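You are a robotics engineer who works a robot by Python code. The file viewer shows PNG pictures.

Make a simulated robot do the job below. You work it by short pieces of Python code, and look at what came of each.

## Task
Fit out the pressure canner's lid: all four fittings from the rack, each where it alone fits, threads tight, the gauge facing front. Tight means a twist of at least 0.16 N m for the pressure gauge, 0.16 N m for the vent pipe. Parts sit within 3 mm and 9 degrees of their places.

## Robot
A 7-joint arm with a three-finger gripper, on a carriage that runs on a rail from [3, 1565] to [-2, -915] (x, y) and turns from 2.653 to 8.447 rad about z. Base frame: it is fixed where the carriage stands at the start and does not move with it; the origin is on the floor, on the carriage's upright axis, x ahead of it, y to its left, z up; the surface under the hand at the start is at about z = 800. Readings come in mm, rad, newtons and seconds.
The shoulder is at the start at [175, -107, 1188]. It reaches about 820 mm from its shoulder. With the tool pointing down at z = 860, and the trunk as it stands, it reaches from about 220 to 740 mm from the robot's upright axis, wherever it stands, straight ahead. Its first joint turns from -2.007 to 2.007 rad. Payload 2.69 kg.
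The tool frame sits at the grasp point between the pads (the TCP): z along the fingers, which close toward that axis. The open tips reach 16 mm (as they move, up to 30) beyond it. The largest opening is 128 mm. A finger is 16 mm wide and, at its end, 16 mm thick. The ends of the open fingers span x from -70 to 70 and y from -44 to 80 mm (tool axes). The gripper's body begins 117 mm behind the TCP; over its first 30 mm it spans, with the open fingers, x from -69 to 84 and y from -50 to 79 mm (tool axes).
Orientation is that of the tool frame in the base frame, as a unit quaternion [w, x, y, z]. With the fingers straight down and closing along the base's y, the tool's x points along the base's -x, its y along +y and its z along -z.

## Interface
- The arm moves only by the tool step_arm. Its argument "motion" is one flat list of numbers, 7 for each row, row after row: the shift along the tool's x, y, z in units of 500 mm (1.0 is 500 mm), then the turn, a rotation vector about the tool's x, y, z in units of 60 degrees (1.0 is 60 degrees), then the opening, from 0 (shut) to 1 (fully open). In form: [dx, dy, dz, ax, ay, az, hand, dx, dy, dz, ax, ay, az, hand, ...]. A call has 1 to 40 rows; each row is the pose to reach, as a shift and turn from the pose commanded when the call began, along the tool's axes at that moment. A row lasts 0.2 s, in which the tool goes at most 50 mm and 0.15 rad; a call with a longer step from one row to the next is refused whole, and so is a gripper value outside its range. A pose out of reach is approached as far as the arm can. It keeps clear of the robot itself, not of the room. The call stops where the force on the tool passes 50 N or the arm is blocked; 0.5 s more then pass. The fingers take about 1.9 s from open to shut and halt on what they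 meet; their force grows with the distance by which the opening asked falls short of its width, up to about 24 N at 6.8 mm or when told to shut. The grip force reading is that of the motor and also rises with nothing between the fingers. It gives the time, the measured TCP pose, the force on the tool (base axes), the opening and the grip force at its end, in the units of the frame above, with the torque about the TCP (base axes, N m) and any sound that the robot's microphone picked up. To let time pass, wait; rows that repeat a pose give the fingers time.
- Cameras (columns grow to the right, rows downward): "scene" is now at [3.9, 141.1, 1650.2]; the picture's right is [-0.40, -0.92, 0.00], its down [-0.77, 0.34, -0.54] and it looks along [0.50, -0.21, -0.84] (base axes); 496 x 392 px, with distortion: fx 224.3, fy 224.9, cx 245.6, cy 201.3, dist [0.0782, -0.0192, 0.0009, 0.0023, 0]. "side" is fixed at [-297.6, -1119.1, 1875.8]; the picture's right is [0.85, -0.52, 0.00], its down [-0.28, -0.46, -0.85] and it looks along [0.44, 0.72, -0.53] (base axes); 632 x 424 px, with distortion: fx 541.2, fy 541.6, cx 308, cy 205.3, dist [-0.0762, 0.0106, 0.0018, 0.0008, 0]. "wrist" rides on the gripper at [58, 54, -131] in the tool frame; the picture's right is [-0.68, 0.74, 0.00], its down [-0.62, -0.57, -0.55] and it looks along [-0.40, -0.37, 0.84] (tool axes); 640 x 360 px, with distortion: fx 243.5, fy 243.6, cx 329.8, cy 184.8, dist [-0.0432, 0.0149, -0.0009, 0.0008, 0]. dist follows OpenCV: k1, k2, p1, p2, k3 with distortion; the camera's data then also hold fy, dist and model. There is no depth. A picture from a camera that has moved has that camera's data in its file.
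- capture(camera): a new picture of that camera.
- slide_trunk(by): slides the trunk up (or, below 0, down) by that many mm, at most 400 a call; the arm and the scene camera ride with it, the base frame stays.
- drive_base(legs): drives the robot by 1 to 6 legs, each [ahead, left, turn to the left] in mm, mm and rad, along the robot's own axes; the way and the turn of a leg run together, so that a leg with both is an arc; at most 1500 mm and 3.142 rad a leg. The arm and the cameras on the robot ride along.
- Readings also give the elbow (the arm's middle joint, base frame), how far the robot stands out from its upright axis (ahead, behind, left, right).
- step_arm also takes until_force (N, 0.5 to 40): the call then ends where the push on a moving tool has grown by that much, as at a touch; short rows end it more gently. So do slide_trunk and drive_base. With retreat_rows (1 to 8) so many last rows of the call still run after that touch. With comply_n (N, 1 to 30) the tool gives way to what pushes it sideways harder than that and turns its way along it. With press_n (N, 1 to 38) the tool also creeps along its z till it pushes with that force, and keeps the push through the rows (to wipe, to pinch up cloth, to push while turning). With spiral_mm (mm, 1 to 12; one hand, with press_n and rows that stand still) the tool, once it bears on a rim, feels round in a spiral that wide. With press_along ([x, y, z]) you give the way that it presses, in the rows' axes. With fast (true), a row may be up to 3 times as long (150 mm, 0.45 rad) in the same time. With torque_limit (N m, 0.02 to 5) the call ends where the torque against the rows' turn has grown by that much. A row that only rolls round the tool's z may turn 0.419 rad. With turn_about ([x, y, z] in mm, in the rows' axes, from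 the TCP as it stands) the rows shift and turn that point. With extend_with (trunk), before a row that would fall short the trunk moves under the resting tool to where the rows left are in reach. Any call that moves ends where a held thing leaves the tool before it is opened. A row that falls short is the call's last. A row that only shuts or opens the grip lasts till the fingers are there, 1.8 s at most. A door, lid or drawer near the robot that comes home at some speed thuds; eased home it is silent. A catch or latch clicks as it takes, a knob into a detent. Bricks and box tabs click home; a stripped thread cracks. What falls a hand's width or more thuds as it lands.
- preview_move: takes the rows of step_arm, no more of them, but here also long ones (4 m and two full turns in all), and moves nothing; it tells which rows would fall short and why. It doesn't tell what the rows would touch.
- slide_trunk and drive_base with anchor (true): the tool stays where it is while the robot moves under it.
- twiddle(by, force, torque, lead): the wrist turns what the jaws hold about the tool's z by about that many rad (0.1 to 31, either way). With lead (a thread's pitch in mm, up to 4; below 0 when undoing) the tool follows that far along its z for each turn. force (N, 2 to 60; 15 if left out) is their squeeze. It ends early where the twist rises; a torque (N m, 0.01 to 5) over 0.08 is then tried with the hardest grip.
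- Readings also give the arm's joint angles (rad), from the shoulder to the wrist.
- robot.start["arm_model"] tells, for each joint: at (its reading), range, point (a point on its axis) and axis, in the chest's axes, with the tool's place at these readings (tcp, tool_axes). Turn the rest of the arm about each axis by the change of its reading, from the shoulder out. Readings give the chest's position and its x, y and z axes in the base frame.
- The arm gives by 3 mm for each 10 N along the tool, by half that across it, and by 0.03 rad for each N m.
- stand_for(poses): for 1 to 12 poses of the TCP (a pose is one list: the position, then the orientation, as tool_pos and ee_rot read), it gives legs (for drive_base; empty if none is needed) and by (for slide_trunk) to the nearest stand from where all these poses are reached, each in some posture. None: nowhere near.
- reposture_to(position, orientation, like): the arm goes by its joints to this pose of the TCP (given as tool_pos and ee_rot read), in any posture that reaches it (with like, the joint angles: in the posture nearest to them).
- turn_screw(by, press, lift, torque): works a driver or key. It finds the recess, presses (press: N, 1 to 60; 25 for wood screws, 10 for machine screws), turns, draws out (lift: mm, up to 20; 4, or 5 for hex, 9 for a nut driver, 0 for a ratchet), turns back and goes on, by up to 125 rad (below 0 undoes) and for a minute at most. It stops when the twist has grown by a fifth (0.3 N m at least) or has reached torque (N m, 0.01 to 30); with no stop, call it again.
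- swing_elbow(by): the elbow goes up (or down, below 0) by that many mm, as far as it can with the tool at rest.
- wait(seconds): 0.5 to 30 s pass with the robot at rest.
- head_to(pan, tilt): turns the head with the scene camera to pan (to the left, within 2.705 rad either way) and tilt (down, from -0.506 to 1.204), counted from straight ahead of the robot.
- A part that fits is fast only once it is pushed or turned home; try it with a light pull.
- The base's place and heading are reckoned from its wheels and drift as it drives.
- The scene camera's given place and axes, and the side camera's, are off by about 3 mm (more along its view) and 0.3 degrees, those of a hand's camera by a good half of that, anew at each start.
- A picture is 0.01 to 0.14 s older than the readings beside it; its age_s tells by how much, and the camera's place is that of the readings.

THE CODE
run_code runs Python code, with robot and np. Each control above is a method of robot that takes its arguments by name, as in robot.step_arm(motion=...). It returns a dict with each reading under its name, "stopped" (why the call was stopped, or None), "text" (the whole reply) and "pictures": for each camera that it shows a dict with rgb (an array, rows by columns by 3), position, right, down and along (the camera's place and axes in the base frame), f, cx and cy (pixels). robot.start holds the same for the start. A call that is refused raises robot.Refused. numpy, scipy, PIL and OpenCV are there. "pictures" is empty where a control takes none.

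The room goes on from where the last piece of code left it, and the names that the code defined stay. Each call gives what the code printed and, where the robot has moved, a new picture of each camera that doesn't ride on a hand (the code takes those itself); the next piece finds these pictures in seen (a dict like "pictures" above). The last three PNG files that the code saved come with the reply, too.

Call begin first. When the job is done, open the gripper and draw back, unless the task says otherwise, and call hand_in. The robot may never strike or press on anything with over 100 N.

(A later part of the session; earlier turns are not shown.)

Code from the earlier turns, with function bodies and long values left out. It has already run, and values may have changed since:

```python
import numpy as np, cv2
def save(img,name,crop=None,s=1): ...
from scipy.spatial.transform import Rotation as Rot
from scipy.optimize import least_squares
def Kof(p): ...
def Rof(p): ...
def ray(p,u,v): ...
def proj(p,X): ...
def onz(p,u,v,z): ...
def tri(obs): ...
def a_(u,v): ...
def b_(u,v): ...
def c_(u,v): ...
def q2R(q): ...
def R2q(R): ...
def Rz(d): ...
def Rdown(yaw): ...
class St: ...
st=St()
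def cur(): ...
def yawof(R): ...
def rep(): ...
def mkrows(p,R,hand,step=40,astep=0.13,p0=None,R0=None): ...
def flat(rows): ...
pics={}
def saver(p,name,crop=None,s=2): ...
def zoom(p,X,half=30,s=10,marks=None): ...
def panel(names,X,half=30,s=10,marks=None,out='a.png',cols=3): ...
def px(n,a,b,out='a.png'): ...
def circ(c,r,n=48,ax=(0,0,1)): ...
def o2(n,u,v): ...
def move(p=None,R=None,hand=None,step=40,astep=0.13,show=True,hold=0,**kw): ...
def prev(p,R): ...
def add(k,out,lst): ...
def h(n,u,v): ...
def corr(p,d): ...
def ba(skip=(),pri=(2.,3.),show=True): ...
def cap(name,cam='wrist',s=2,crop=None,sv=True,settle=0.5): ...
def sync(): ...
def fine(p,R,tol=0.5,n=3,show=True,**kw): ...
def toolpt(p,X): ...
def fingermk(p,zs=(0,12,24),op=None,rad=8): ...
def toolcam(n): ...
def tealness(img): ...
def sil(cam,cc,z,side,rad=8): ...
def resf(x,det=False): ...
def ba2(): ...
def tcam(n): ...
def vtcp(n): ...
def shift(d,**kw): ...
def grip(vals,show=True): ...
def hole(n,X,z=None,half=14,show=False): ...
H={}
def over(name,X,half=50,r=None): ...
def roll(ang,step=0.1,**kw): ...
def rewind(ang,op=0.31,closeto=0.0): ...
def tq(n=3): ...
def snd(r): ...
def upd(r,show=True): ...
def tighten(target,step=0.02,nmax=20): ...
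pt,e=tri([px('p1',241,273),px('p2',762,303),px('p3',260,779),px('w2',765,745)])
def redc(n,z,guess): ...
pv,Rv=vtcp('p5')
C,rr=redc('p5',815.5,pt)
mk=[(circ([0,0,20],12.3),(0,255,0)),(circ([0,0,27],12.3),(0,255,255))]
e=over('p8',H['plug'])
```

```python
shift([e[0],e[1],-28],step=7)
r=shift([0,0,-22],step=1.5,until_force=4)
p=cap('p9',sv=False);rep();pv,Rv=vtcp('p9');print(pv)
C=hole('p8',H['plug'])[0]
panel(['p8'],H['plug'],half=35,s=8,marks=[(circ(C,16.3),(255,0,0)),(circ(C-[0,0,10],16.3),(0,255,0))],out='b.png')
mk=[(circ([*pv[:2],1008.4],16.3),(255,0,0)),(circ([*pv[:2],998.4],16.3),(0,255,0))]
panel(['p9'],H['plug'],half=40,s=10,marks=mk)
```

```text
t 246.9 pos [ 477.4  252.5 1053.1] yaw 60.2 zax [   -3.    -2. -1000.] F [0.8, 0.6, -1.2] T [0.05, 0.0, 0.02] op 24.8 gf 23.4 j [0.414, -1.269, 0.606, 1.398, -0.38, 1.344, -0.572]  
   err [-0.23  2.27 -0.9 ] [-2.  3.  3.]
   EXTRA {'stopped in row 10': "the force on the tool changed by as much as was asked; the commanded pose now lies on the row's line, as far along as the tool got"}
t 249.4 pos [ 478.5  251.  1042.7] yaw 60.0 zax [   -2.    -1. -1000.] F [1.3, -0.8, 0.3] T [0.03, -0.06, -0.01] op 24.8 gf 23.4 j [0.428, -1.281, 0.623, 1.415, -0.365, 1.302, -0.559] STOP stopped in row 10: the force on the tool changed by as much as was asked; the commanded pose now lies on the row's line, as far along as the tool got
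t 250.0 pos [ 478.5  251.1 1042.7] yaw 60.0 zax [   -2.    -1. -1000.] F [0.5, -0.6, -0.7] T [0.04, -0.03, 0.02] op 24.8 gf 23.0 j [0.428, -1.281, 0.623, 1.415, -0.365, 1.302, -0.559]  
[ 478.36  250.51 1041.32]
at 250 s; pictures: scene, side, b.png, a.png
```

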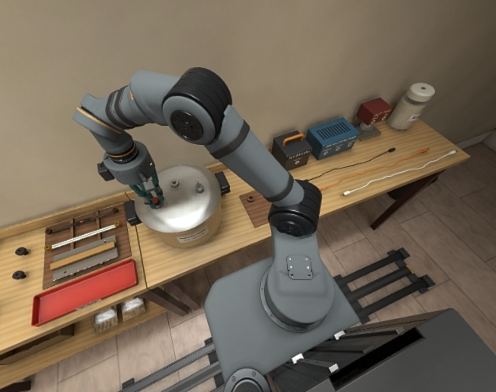

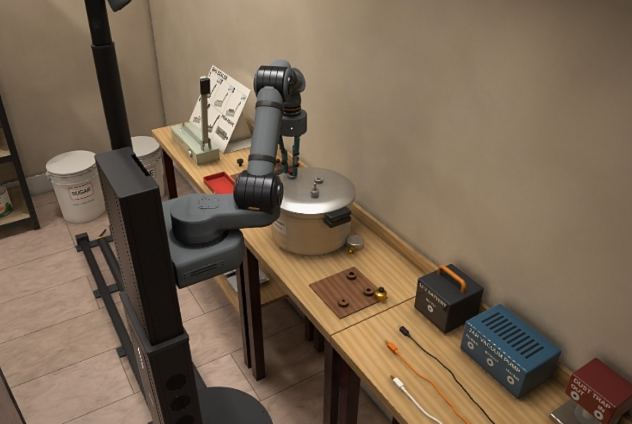

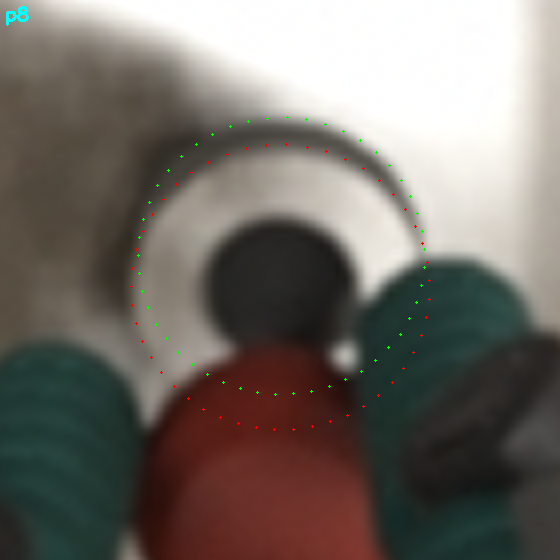

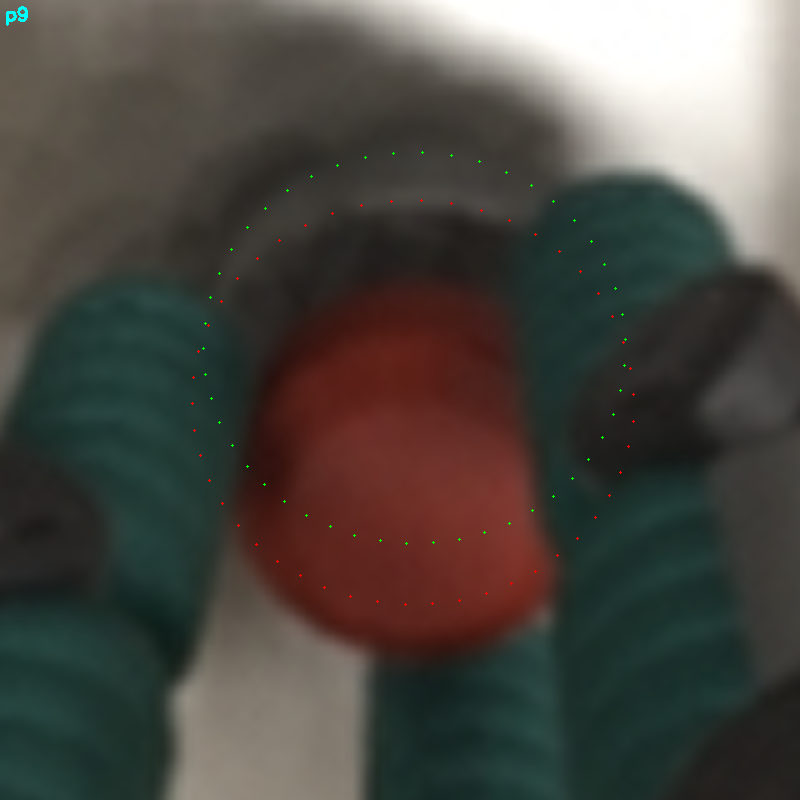

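```python
r=upd(robot.step_arm(motion=[0,0,0,0,0,0,st.hand]*5,press_n=12,spiral_mm=2));sync()
print(r['text'])
p=cap('p10',sv=False);rep();pv,Rv=vtcp('p10');print(pv)
mk=[(circ([0,0,20],12.3),(0,255,0)),(circ([0,0,27],12.3),(0,255,255))]
panel([tcam('p9'),tcam('p10')],[0,0,25],half=40,s=8,out='b.png',marks=mk)
```

```text
EXTRA {'the tool went since the first touch': [0.1, 0.3, -4.8], 'heard': 'snap', 'stopped in row 5': 'it sank and bears again, or is held from two sides; the commanded pose is now the measured one'}
t 261.9 pos [ 479.4  251.9 1036.6] yaw 60.1 zax [   -1.    -5. -1000.] F [-0.3, -1.9, -0.6] T [-0.08, 0.04, 0.01] op 24.8 gf 22.9 j [0.419, -1.274, 0.628, 1.428, -0.36, 1.283, -0.55] STOP stopped in row 5: it sank and bears again, or is held from two sides; the commanded pose is now the measured one
clock: 261.9
tool_pos: [479.4, 251.9, 1036.6]
ee_rot: [-0.002, -0.501, 0.866, -0.002]
ft_force: [-0.3, -1.9, -0.6]
mean force: [0.56, 0.35, 8.11]
wrist_torque: [-0.08, 0.04, 0.01]
opening: 24.8
gripper_force: 22.9
joint angles: [0.419, -1.274, 0.628, 1.428, -0.36, 1.283, -0.55]
elbow: [334.9, 83.5, 1397.1]
joints allow a turn about the tool's z of: [3.491, -2.443]
the tool went since the first touch: [0.1, 0.3, -4.8]
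trunk travel left (down, up): [-800.0, 190.0]
robot x, y, heading: [0.1, 2.3, -0.003]
stands out: [547.0, 218.0, 1776.0, 1125.0]
chest position: [0.0, 1.5, 1183.3]
chest axes: [[1.0, 0.0, 0.0001], [0.0, 1.0, 0.0003], [-0.0001, -0.0003, 1.0]]
head pan, tilt: [-0.41, 1.0]
heard: snap
stopped in row 5: it sank and bears again, or is held from two sides; the commanded pose is now the measured one
t 262.4 pos [ 479.4  251.9 1036.6] yaw 60.1 zax [   -1.    -5. -1000.] F [-1.0, -2.8, 0.3] T [-0.05, 0.01, 0.01] op 24.8 gf 23.1 j [0.419, -1.274, 0.63, 1.428, -0.36, 1.283, -0.55]  
[ 478.35  249.1  1036.34]
at 262 s; pictures: scene, side, b.png
```

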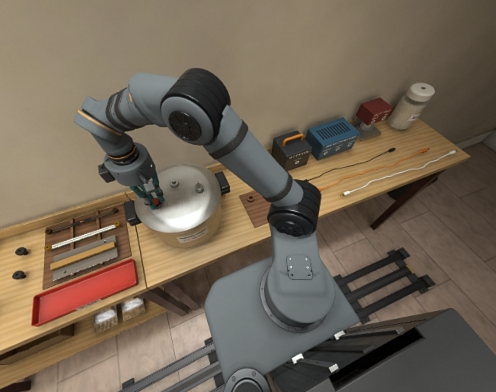

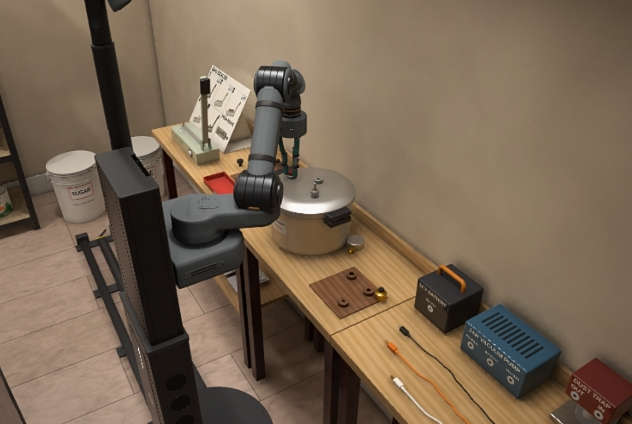

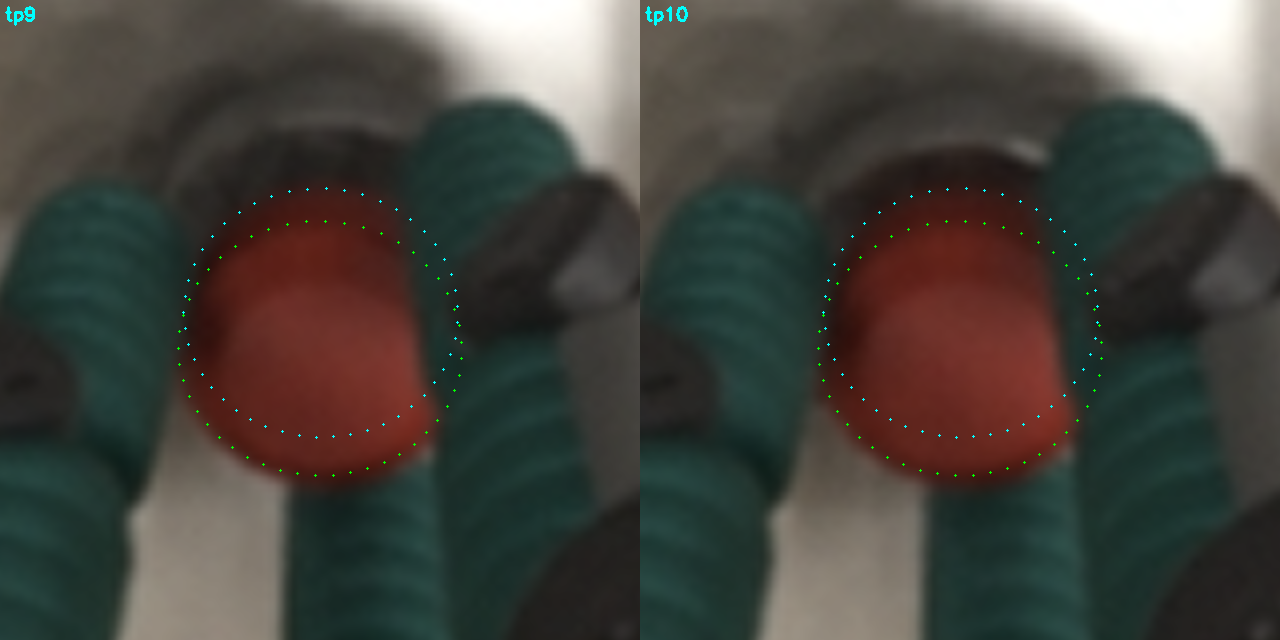

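```python
shift([0,0,1.5],step=0.5);upd(robot.wait(seconds=0.6));print(st.r['mean force'])
shift([0,0,-1.2],step=0.5)
grip([0.25,0.33])
shift([0,0,22],step=8)
grip([0.05,0.05])
p=cap('p11',sv=False)
r=shift([0,0,-18],step=1.5,until_force=3)
z0=cur()[0][2]
r=upd(robot.step_arm(motion=[0,0,0,0,0,0,st.hand]*12,press_n=16));sync();print(r['text'].split('\n')[3:5],z0-cur()[0][2])
shift([0,0,45],step=10,hand=0.3)
cap('p12',sv=False)
panel(['p12'],H['plug']+[0,0,5],half=35,s=10)
```

```text
t 263.3 pos [ 479.4  251.9 1036.6] yaw 60.1 zax [   -1.    -5. -1000.] F [-1.3, -2.5, -2.4] T [-0.02, 0.02, 0.02] op 24.8 gf 23.1 j [0.419, -1.272, 0.628, 1.428, -0.361, 1.283, -0.55]  
   err [ 0.   0.  -1.5] [0. 0. 0.]
t 263.9 pos [ 479.4  251.9 1036.6] yaw 60.1 zax [   -1.    -5. -1000.] F [-1.2, -2.6, -2.7] T [-0.06, 0.04, -0.02] op 24.8 gf 22.9 j [0.417, -1.272, 0.63, 1.428, -0.361, 1.283, -0.55]  
[-1.17, -2.27, -2.9]
t 264.6 pos [ 479.4  251.9 1036.6] yaw 60.1 zax [   -1.    -5. -1000.] F [-1.2, -3.0, -0.3] T [-0.1, 0.01, 0.0] op 24.8 gf 22.8 j [0.417, -1.272, 0.63, 1.426, -0.361, 1.285, -0.552]  
   err [ 0.   0.  -0.3] [0. 0. 0.]
t 265.8 pos [ 478.6  252.7 1036.4] yaw 60.1 zax [   -1.    -5. -1000.] F [-0.7, -0.1, 0.3] T [-0.02, 0.01, 0.01] op 42.7 gf 0.2 j [0.415, -1.271, 0.63, 1.426, -0.361, 1.285, -0.552]  
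t 266.8 pos [ 479.8  250.3 1059.1] yaw 60.1 zax [   -1.    -5. -1000.] F [0.6, 0.1, 0.6] T [0.01, -0.04, -0.03] op 42.7 gf 0.1 j [0.389, -1.237, 0.59, 1.403, -0.387, 1.361, -0.583]  
   err [ 0.4 -1.6  0.2] [0. 0. 0.]
t 267.7 pos [ 478.9  252.4 1059.2] yaw 60.1 zax [   -1.    -5. -1000.] F [-0.8, 0.9, -0.6] T [0.0, 0.01, 0.0] op 7.1 gf 0.1 j [0.386, -1.236, 0.592, 1.401, -0.387, 1.363, -0.583]  
   EXTRA {'stopped in row 11': "the force on the tool changed by as much as was asked; the commanded pose now lies on the row's line, as far along as the tool got"}
t 270.9 pos [ 478.7  251.4 1047.5] yaw 60.1 zax [   -1.    -5. -1000.] F [-0.8, -0.3, 0.3] T [-0.01, 0.02, 0.02] op 7.1 gf 0.0 j [0.401, -1.253, 0.607, 1.422, -0.372, 1.318, -0.565] STOP stopped in row 11: the force on the tool changed by as much as was asked; the commanded pose now lies on the row's line, as far along as the tool got
t 273.6 pos [ 479.7  250.6 1045.9] yaw 60.0 zax [   -1.    -3. -1000.] F [-1.3, -1.4, 15.4] T [-0.05, 0.06, 0.04] op 7.1 gf 0.1 j [0.401, -1.251, 0.614, 1.422, -0.368, 1.307, -0.562]  
['ft_force: [-1.3, -1.4, 15.4]', 'mean force: [-1.29, -1.65, 14.42]'] 1.599999999999909
t 274.9 pos [ 480.6  251.8 1085.1] yaw 60.0 zax [   -1.    -3. -1000.] F [0.2, -0.7, -0.8] T [0.04, 0.01, 0.0] op 37.9 gf 0.1 j [0.347, -1.192, 0.541, 1.379, -0.419, 1.449, -0.62]  
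   err [ 0.9  1.2 -5.8] [0. 0. 0.]
at 275 s; pictures: scene, side, a.png
```

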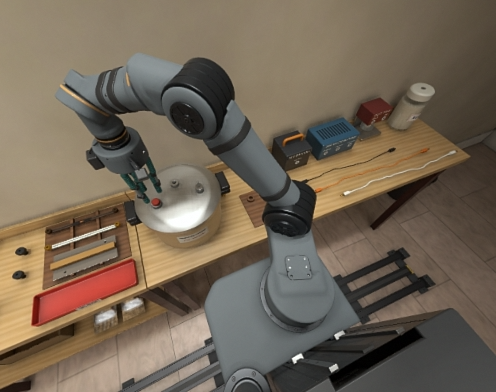

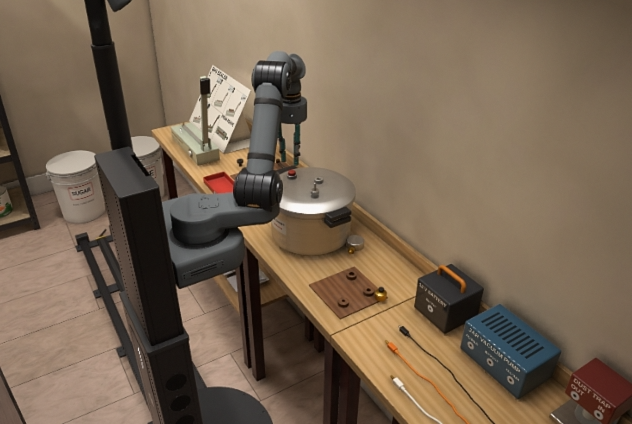

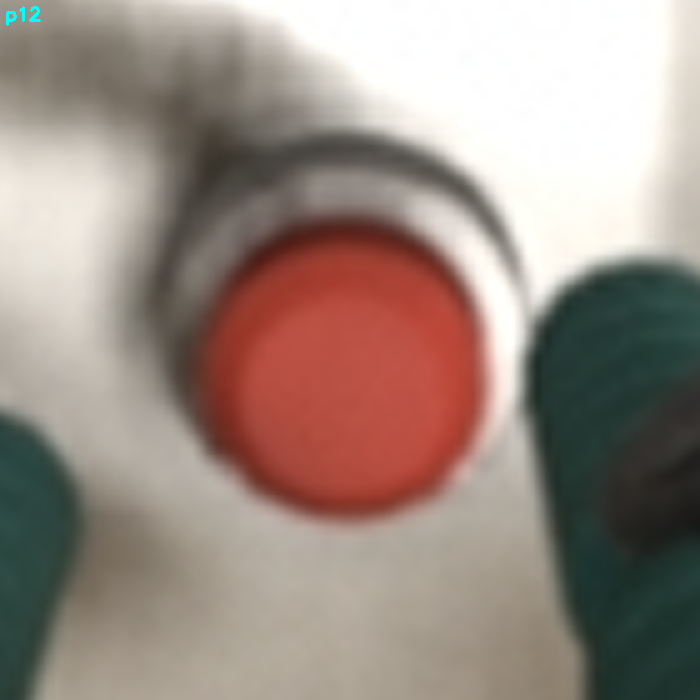

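```python
sync()
move([480,230,1125],Rdown(60),hand=0.6)
move([560,20,1125],Rdown(60))
cap('g1',sv=False)
move([590,-70,1050],Rdown(100))
move([590,-90,930],Rdown(110),hand=0.75)
cap('g2');rep()
move([590,-100,930],Rdown(60))
move([520,-120,900],Rdown(70))
cap('g3');rep()
save(pics['g1']['rgb'],'g1.png',None,2)
```

```text
t 276.3 pos [ 479.2  228.5 1123.9] yaw 60.0 zax [    1.    -2. -1000.] F [-0.2, 0.0, -0.9] T [0.01, -0.01, 0.04] op 77.2 gf 0.1 j [0.344, -1.15, 0.45, 1.372, -0.466, 1.574, -0.707]  
   err [-0.8 -1.5 -1.1] [-2. -1.  0.]
t 278.0 pos [ 559.6   16.8 1124.6] yaw 60.0 zax [    1.    -2. -1000.] F [-0.6, 0.3, -0.5] T [-0.04, -0.01, 0.0] op 77.2 gf 0.1 j [0.611, -0.892, 0.433, 1.393, -0.464, 1.569, -1.229]  
   err [-0.4 -3.2 -0.4] [-2. -1.  0.]
t 280.2 pos [ 590.4  -70.9 1048.3] yaw 100.0 zax [   -5.     4. -1000.] F [-0.4, -0.4, -0.2] T [-0.02, 0.01, 0.02] op 77.2 gf 0.0 j [0.796, -0.89, 0.63, 1.379, -0.375, 1.342, -2.03]  
   err [ 0.4 -0.9 -1.7] [ 4.  5. -0.]
t 281.4 pos [587.5 -89.1 929.9] yaw 110.1 zax [    1.     2. -1000.] F [-0.1, -0.1, -0.2] T [0.01, -0.01, 0.0] op 95.7 gf 0.0 j [0.89, -0.965, 0.848, 1.496, -0.243, 0.927, -2.093]  
   err [-2.5  0.9 -0.1] [ 2. -1.  2.]
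t 281.9 pos [587.3 -88.9 930. ] yaw 110.0 zax [    3.     0. -1000.] F [0.1, -0.5, -0.5] T [-0.01, 0.02, 0.02] op 95.7 gf 0.0 j [0.892, -0.967, 0.848, 1.499, -0.243, 0.923, -2.089]  
t 283.7 pos [ 590.3 -100.6  928.7] yaw 60.0 zax [    4.    -2. -1000.] F [-0.6, -0.1, -0.2] T [-0.02, -0.01, 0.01] op 95.7 gf 0.0 j [0.899, -0.951, 0.86, 1.477, -0.251, 0.935, -1.239]  
   err [ 0.3 -0.6 -1.3] [-2. -4.  0.]
t 284.8 pos [ 517.7 -122.2  899.4] yaw 70.0 zax [    3.    -0. -1000.] F [-0.7, -0.1, -1.0] T [-0.01, -0.05, 0.05] op 95.7 gf 0.0 j [1.089, -1.134, 0.808, 1.773, -0.169, 0.648, -1.342]  
   err [-2.3 -2.2 -0.6] [-0. -3. -1.]
t 285.3 pos [ 517.9 -122.3  899.7] yaw 70.0 zax [    3.    -0. -1000.] F [0.9, -0.2, 0.5] T [-0.02, -0.01, -0.01] op 95.7 gf 0.1 j [1.087, -1.133, 0.808, 1.772, -0.169, 0.649, -1.342]
at 285 s; pictures: scene, side, g2.png, g3.png, g1.png
```

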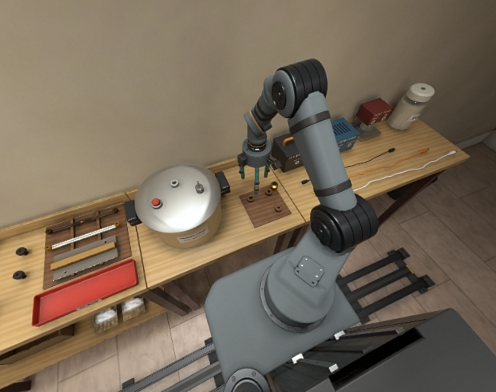

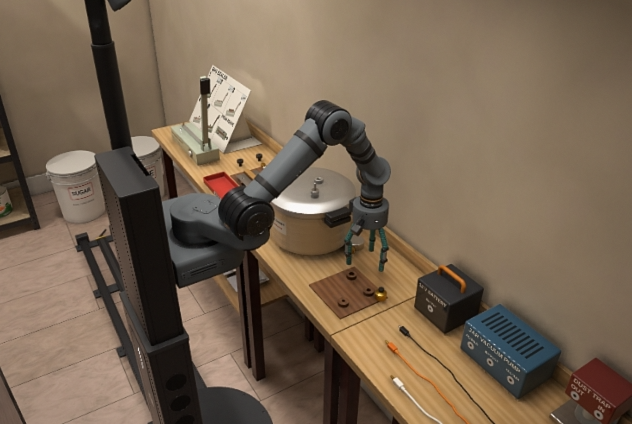

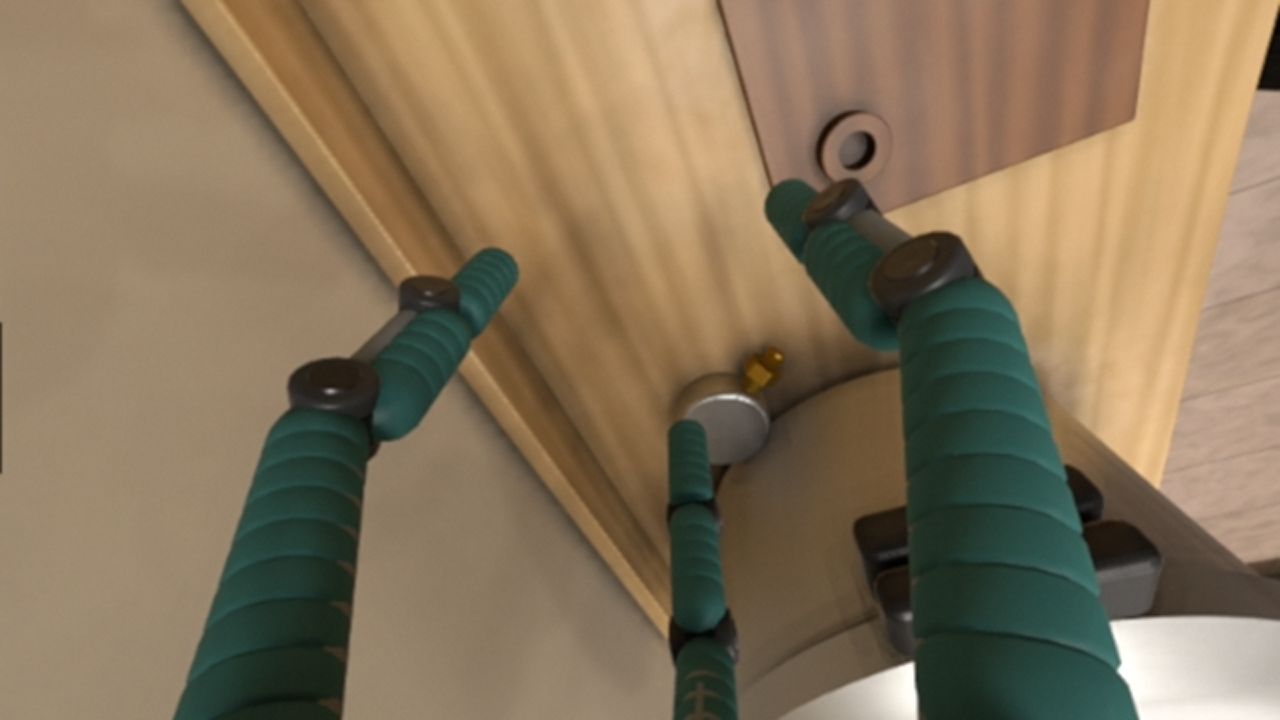

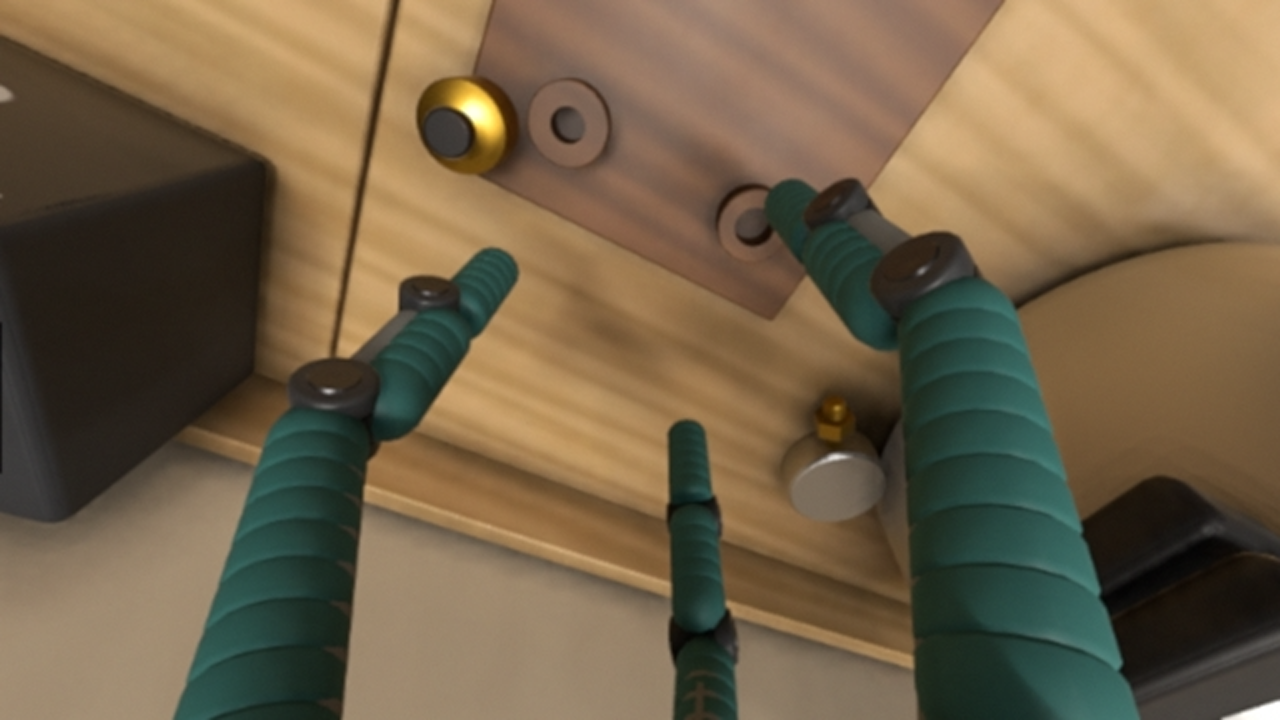

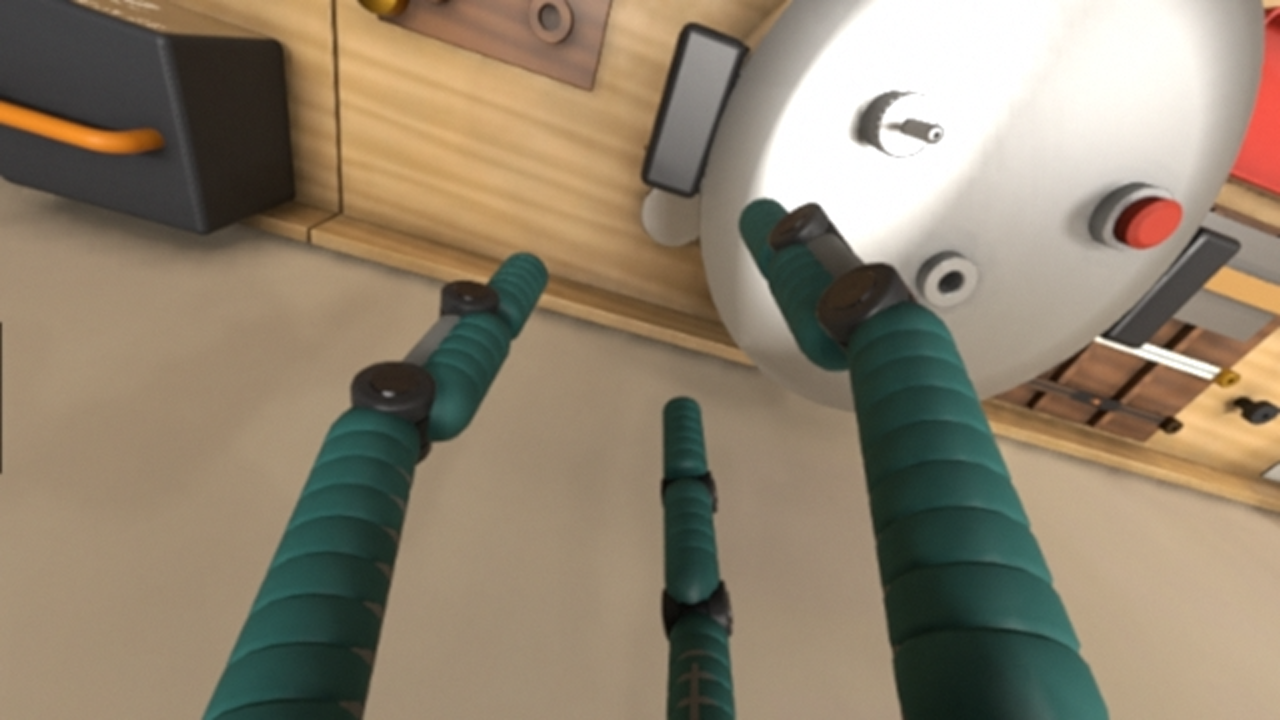

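```python
g0,e=tri([o2('g2',727,430),o2('g3',836,487),o2('w8',805,392),o2('g1',674,215)]);print(g0,e)
panel(['g2','g3','w8','p1'],g0-[10,10,10],half=40,s=8,cols=2,out='a.png')
print('handle',*tri([o2('g1',644,178),o2('g2',872,580)]),*tri([o2('g1',686,24),o2('g2',1160,555)]))
for uv in [(644,178),(686,24),(745,47),(693,196)]: print(onz(*o2('g1',*uv),968))
print('wall/backsplash',[onz(*o2('g2',*uv),800) for uv in [(300,0),(480,250)]],[onz(*o2('g3',*uv),800) for uv in [(260,375),(600,510)]])
```

```text
[596.92  38.91 826.04] [1.8  1.34 0.55 1.32]
handle [547.58   1.42 966.45] [0.65 0.65] [472.15   0.36 979.14] [0.37 0.37]
[546.59   1.27 968.  ]
[471.23   0.43 968.  ]
[471.44  31.5  968.  ]
[547.68  30.92 968.  ]
wall/backsplash [array([ 695.73, -241.3 ,  800.  ]), array([ 686.52, -114.  ,  800.  ])] [array([ 697.22, -294.96,  800.  ]), array([709.73, -70.78, 800.  ])]
at 285 s; pictures: a.png
```

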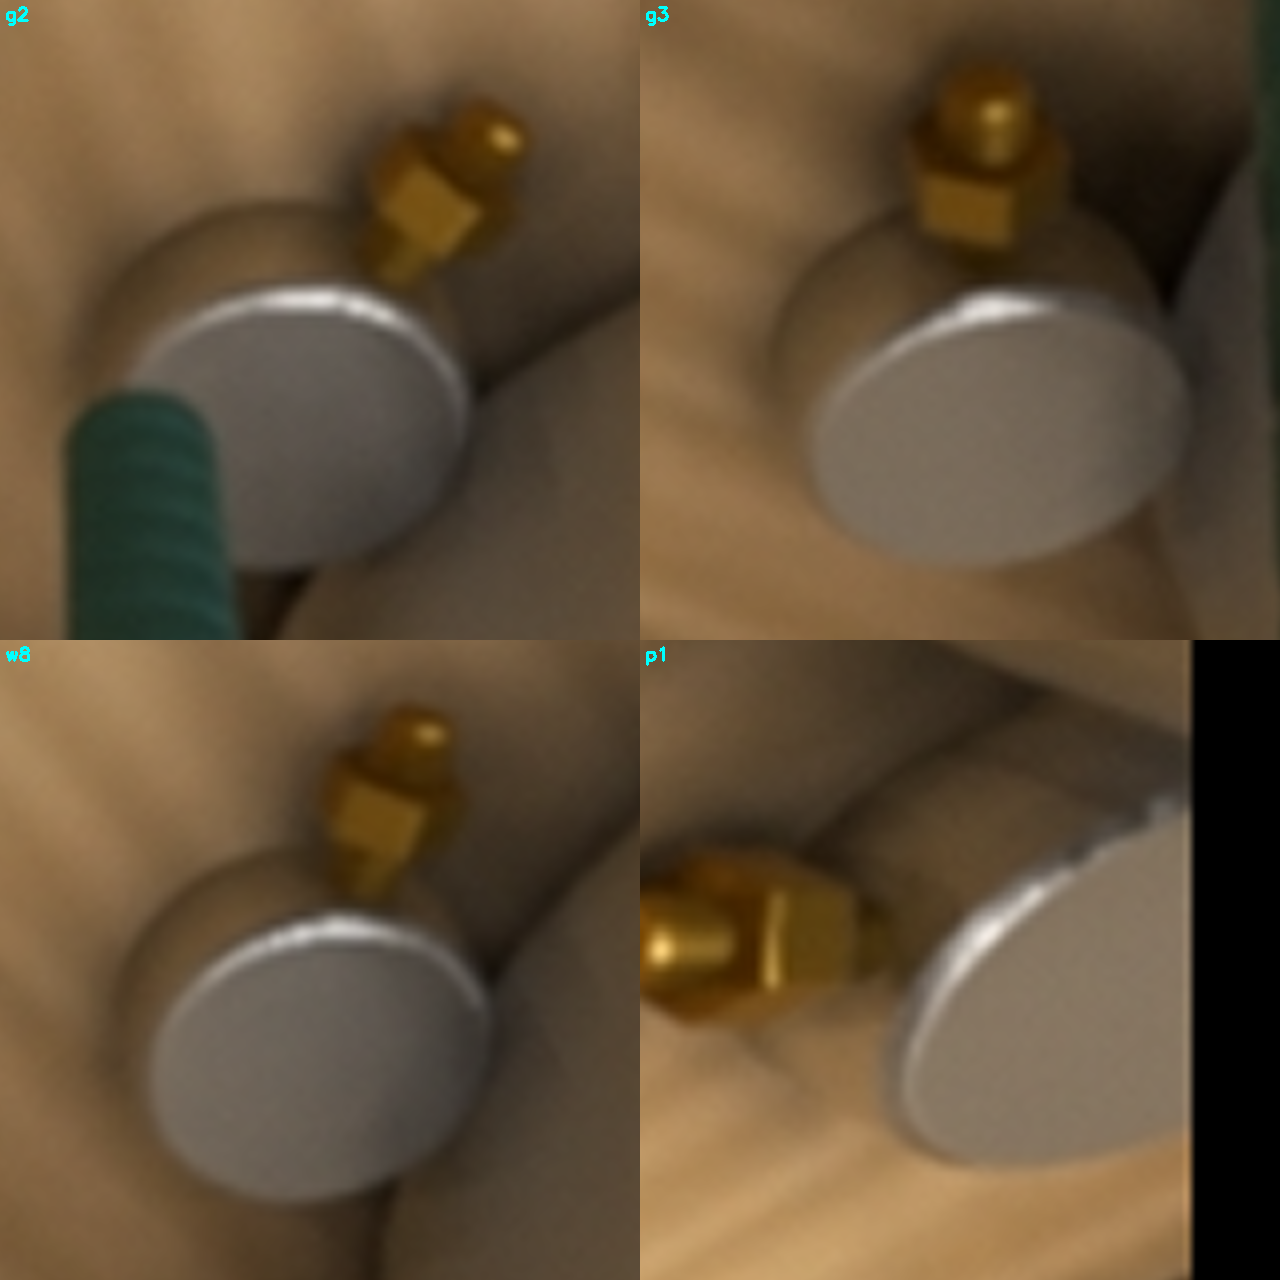

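```python
tip,e=tri([px('g2',497,128),px('g3',988,98),px('w8',419,728)]);print('tip',tip,e)
hexf,e=tri([px('g2',430,212),px('g3',968,213),px('w8',378,825)]);print('hex face',hexf,e)
pts={'g2':[(472,410),(300,292),(400,322),(290,575),(420,522),(180,325)],'g3':[(1192,420),(810,440),(980,570),(1020,300),(1130,520),(870,535),(880,345)],'w8':[(148,1075),(492,1020),(295,1204),(345,920),(430,1150),(190,1165),(220,960)]}
def rs(x): return [np.linalg.norm(onz(*px(n,a,b),x[2])[:2]-x[:2])-x[3] for n in pts for a,b in pts[n]]
s=least_squares(rs,[597,39,826,29]);print(s.x,np.std(s.fun));G=s.x[:3];GR=s.x[3]
d=tip-G;print('stem az',np.degrees(np.arctan2(d[1],d[0])),np.linalg.norm(d[:2]),'hex',np.linalg.norm((hexf-G)[:2]))
# pot base
B=[onz(*o2('g3',*uv),801) for uv in [(1020,303),(1100,265),(1220,242)]]+[onz(*o2('g2',*uv),801) for uv in [(775,418),(830,388),(890,368)]]+[onz(*o2('p1',*uv),801) for uv in [(1165,10),(1150,120),(1185,230)]]+[onz(*o2('w4',*uv),801) for uv in [(500,672),(400,693),(610,697)]]
B=np.array(B)[:,:2];s=least_squares(lambda x:np.linalg.norm(B-x[:2],axis=1)-x[2],[510,178,140]);print('pot',s.x,s.fun)
L={'l1':[(432,120),(455,250),(1002,80),(975,235),(900,325)],'l2':[(420,210),(450,75),(993,170),(960,310),(490,380),(960,50)],'l3':[(317,160),(345,290),(889,200),(850,340),(610,467),(350,20)],'l5':[(202,225),(240,370),(560,556),(842,310),(270,65),(780,125)]}
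def rs(x): return [np.linalg.norm(onz(*o2(n,a,b),x[2])[:2]-x[:2])-x[3] for n in L for a,b in L[n]]
s=least_squares(rs,[510,178,970,150]);print('lid',s.x,np.std(s.fun));LID=s.x
ds=np.r_[d[:2]/np.linalg.norm(d[:2]),0];Gm=np.r_[G[:2],tip[2]]
mk=[(circ(G,GR),(255,0,0)),(circ([*G[:2],801],GR),(0,255,0)),(circ(tip,6,ax=ds),(0,255,255)),(circ(tip-ds*11,11,ax=ds),(255,255,0)),(circ(tip-ds*23,11,ax=ds),(255,0,255))]
panel(['g2','g3','w8','p1'],g0-[10,10,10],half=40,s=8,cols=2,out='b.png',marks=mk)
```

```text
tip [552.15   5.8  812.94] [0.59 0.33 0.85]
hex face [565.44   9.99 821.94] [0.69 0.05 0.65]
[598.04  41.62 824.48  28.99] 1.1988827088840712
stem az -142.02917783719568 58.21098919240065 hex 45.42477438499904
pot [508.29 178.67 126.34] [  1.95   3.09   4.96   1.6   -0.4    0.96   2.08   2.36   6.95 -13.18  -0.48  -9.87]
lid [507.76 178.45 980.27 144.2 ] 1.5968877188047632
at 285 s; pictures: b.png
```

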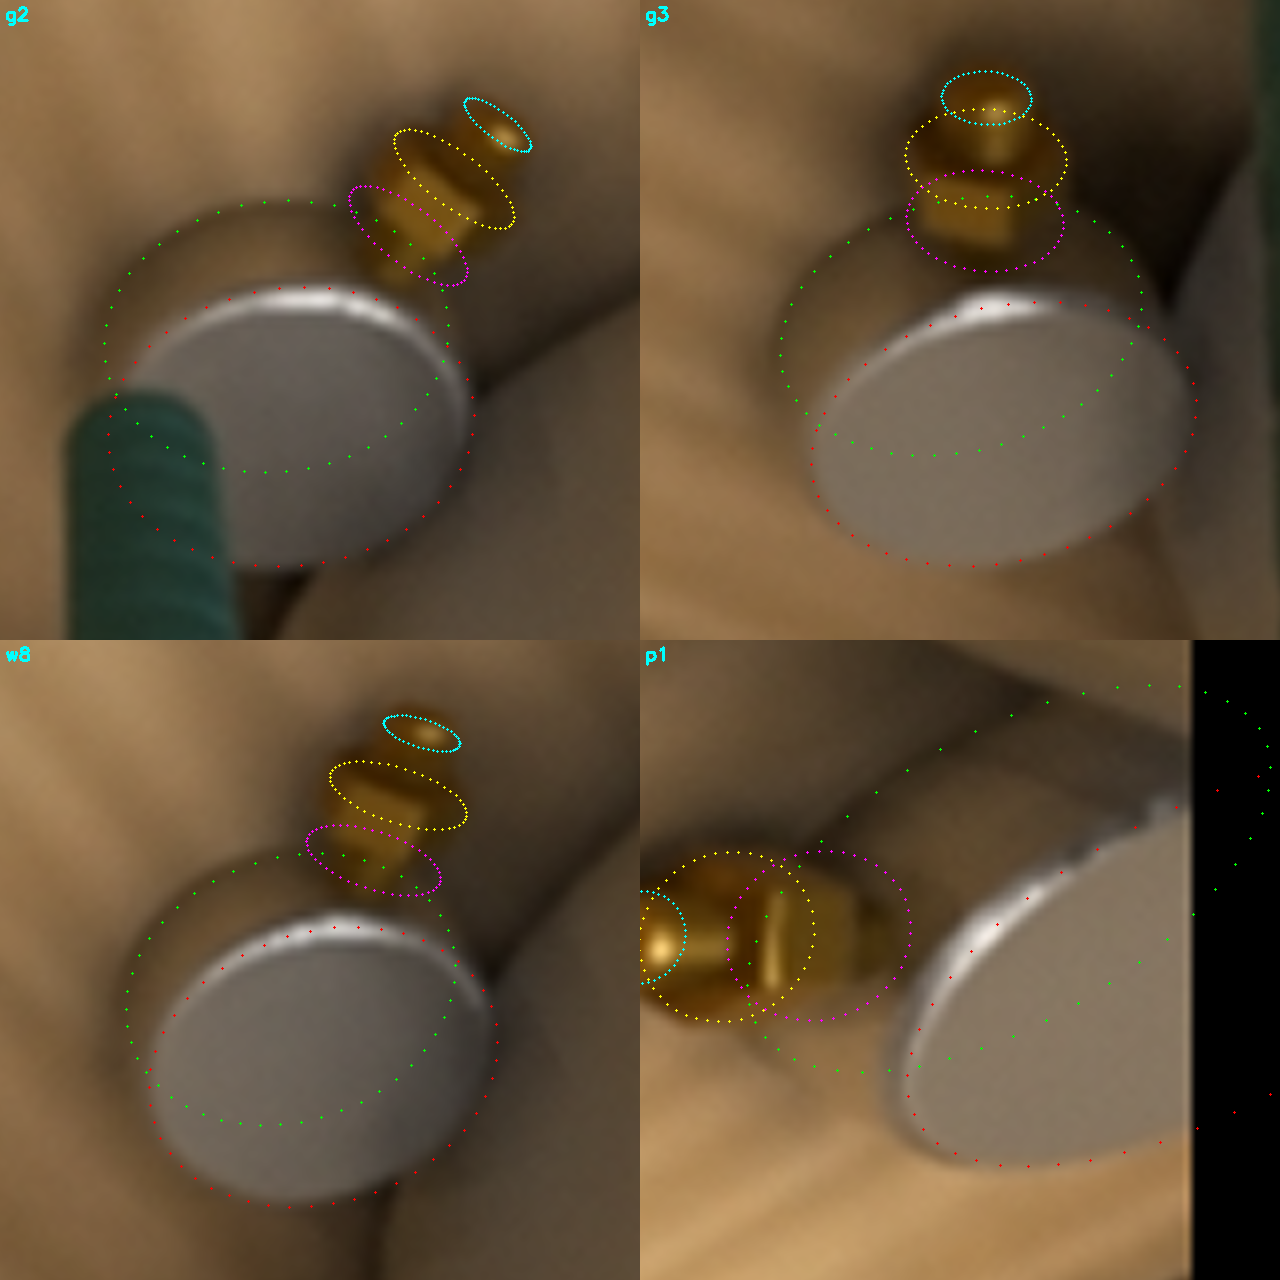

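```python
AM=robot.start['arm_model']
def fk(q,chest):
    R=np.eye(3);t=np.zeros(3);pts=[];axs=[]
    for i in range(7):
        p=R@np.array(AM['point'][i])+t;a=R@np.array(AM['axis'][i]);a/=np.linalg.norm(a);pts.append(p);axs.append(a)
        Ri=Rot.from_rotvec(a*(q[i]-AM['at'][i])).as_matrix();R=Ri@R;t=Ri@(t-p)+p
    tcp=R@np.array(AM['tcp'])+t;Rt=R@np.array(AM['tool_axes']).T
    c=np.array(chest);return np.array(pts)+c,np.array(axs),tcp+c,Rt
def links(show=True):
    pts,axs,tcp,Rt=fk(st.r['joint angles'],st.r['chest position'])
    if show: print('  sh',np.round(pts[2]),'el',np.round(pts[3]),'j5',np.round(pts[4]),'j6',np.round(pts[5]),'j7',np.round(pts[6]),'out',st.r['stands out'][0])
    return pts,axs,tcp,Rt
pts,axs,tcp,Rt=links();print(tcp,cur()[0],Rt-cur()[1])
# where the wrist axes cross
A=np.array(AM['point']);Ax=np.array(AM['axis'])
def cross2(i,j):
    s=np.linalg.lstsq(np.c_[Ax[i],-Ax[j]],A[j]-A[i],rcond=None)[0];return A[i]+s[0]*Ax[i],A[j]+s[1]*Ax[j]
print(cross2(4,5),cross2(5,6))
print('wall',*tri([o2('w8',271,177),o2('w6',426,420),o2('g1',309,243)]),*tri([o2('w8',341,147),o2('w6',451,371),o2('g1',340,213)]))
print('battery',*tri([o2('w6',300,252),o2('g1',163,38)]),*tri([o2('w6',322,447),o2('g1',203,231),o2('g3',55,520)]))
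```

```text
sh [ 134. -139. 1185.] el [ 366. -128. 1358.] j5 [ 435. -125. 1314.] j6 [ 519. -121. 1179.] j7 [ 519. -121. 1109.] out 583.0
[ 519.83 -121.49  899.32] [ 517.9 -122.3  899.7] [[ 0. -0. -0.]
 [-0. -0. -0.]
 [ 0.  0. -0.]]
(array([ 466.43, -158.96,  277.4 ]), array([ 466.42, -158.97,  277.38])) (array([ 466.43, -158.96,  277.37]), array([ 466.42, -158.94,  277.37]))
wall [ 705.25 -257.59  852.34] [1.59 0.09 1.68] [ 691.15 -254.99  808.9 ] [1.68 1.18 0.66]
battery [ 565.99 -296.72  910.97] [0.47 0.47] [ 686.82 -295.23  913.11] [1.06 1.03 0.24]
at 285 s; pictures: none, as the robot has not moved
```

```python
def lean(R,az,deg):
    ax=np.array([-np.sin(np.radians(az)),np.cos(np.radians(az)),0]);return Rot.from_rotvec(ax*np.radians(deg)).as_matrix()@R
Rl=lean(Rdown(120),-88,28);print(Rl[:,2])
cp_t=np.array([np.cos(np.radians(30))*11.5,np.sin(np.radians(30))*11.5,29.3])
Pc=np.array([600,30,825.])-Rl@cp_t;print(Pc)
move([560,-110,930],Rdown(100),hand=0.08)
prev(Pc-Rl[:,2]*40+[0,-60,0],Rl)
move(Pc-Rl[:,2]*40+[0,-70,10],Rl);links()
move(Pc-Rl[:,2]*20+[0,-25,0],Rl,step=15);links()
p=cap('g4');rep()
```

```text
[-0.02  0.47 -0.88]
[600.53  26.41 856.27]
t 286.7 pos [ 559.2 -110.1  929.3] yaw 100.2 zax [    3.     3. -1000.] F [-0.1, 0.3, 0.4] T [0.01, 0.02, 0.0] op 10.5 gf 0.4 j [0.97, -1.016, 0.796, 1.621, -0.216, 0.843, -1.927]  
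   err [-0.8 -0.1 -0.7] [ 3. -3.  4.]
every row is in reach
t 288.1 pos [600.6 -62.9 899.9] yaw 120.3 zax [ -20.  468. -884.] F [0.4, -0.5, 0.3] T [0.03, 0.0, 0.0] op 10.5 gf 0.0 j [0.988, -0.852, 1.094, 1.243, 0.272, 1.155, -2.927]  
   err [-0.58 -0.54 -1.68] [-1.  1.  6.]
  sh [ 147. -131. 1183.] el [ 416. -168. 1284.] j5 [ 493. -179. 1257.] j6 [ 606. -194. 1147.] j7 [ 605. -161. 1086.] out 673.0
t 289.7 pos [600.3  -7.7 873.2] yaw 120.2 zax [ -18.  467. -884.] F [-0.9, -0.3, -0.3] T [-0.01, -0.01, -0.02] op 10.5 gf 0.1 j [0.963, -0.942, 1.138, 1.283, 0.387, 1.014, -2.861]  
   err [-0.55  0.28 -0.72] [-3. -0.  4.]
  sh [ 150. -129. 1183.] el [ 425. -135. 1272.] j5 [ 501. -136. 1239.] j6 [ 605. -139. 1120.] j7 [ 604. -106. 1058.] out 672.0
t 290.2 pos [600.3  -7.9 873.3] yaw 120.2 zax [ -18.  467. -884.] F [0.4, 0.2, 0.1] T [0.01, 0.0, 0.03] op 10.5 gf 0.0 j [0.965, -0.942, 1.138, 1.283, 0.387, 1.014, -2.862]
at 290 s; pictures: scene, side, g4.png
```

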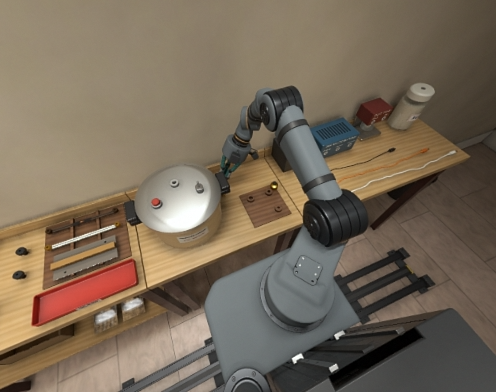

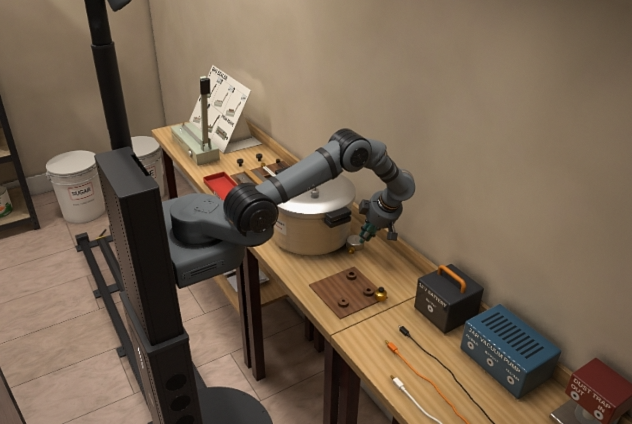

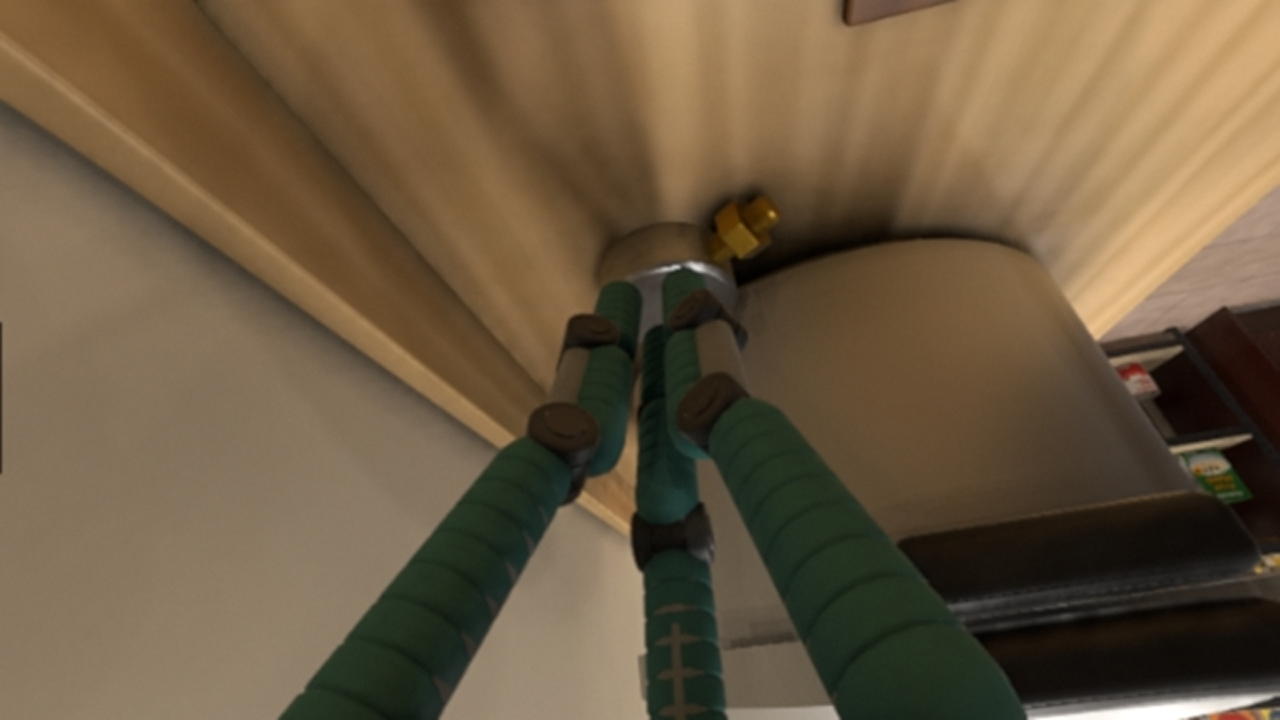

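```python
Rl=lean(Rdown(118),-88,34)
Pc=np.array([600,27,825.])-Rl@cp_t;print(Pc)
move(Pc+[0,-30,15],Rl,step=15);links()
r=move(Pc+[0,0,8],Rl,step=3,until_force=2)
if not r['stopped']: r=move(Pc+[0,0,-8],Rl,step=1.5,until_force=2.5)
links()
p=cap('g5');rep()
```

```text
[601.04  20.16 855.71]
t 290.8 pos [600.8  -9.6 869.8] yaw 118.3 zax [ -25.  559. -829.] F [-0.5, -0.1, -0.9] T [0.01, 0.04, 0.02] op 10.5 gf 0.0 j [0.965, -0.883, 1.204, 1.216, 0.443, 1.121, -2.967]  
   err [-0.24  0.24 -0.91] [-0.  2.  7.]
  sh [ 150. -129. 1183.] el [ 430. -152. 1253.] j5 [ 505. -158. 1221.] j6 [ 609. -167. 1102.] j7 [ 608. -128. 1044.] out 674.0
t 293.3 pos [599.2  19.7 861.8] yaw 118.3 zax [ -25.  559. -829.] F [0.1, -0.3, 0.7] T [0.01, -0.02, 0.03] op 10.5 gf 0.0 j [0.955, -0.935, 1.211, 1.243, 0.504, 1.058, -2.937]  
   err [-1.84 -0.46 -1.91] [-0.  2.  7.]
   EXTRA {'stopped in row 8': "the force on the tool changed by as much as was asked; the commanded pose now lies on the row's line, as far along as the tool got"}
t 295.4 pos [600.2  20.5 854.1] yaw 118.2 zax [ -22.  559. -829.] F [0.1, 0.2, 1.1] T [0.02, -0.05, 0.01] op 10.5 gf 0.0 j [0.949, -0.929, 1.23, 1.23, 0.511, 1.052, -2.944] STOP stopped in row 8: the force on the tool changed by as much as was asked; the commanded pose now lies on the row's line, as far along as the tool got
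  sh [ 152. -128. 1183.] el [ 434. -133. 1246.] j5 [ 508. -135. 1210.] j6 [ 608. -137. 1087.] j7 [ 606.  -98. 1029.] out 673.0
t 295.9 pos [600.2  20.5 854.1] yaw 118.2 zax [ -22.  559. -829.] F [-0.6, -0.1, 0.7] T [-0.02, 0.01, -0.03] op 10.5 gf 0.1 j [0.949, -0.929, 1.23, 1.23, 0.51, 1.052, -2.944]
at 296 s; pictures: scene, side, g5.png
```

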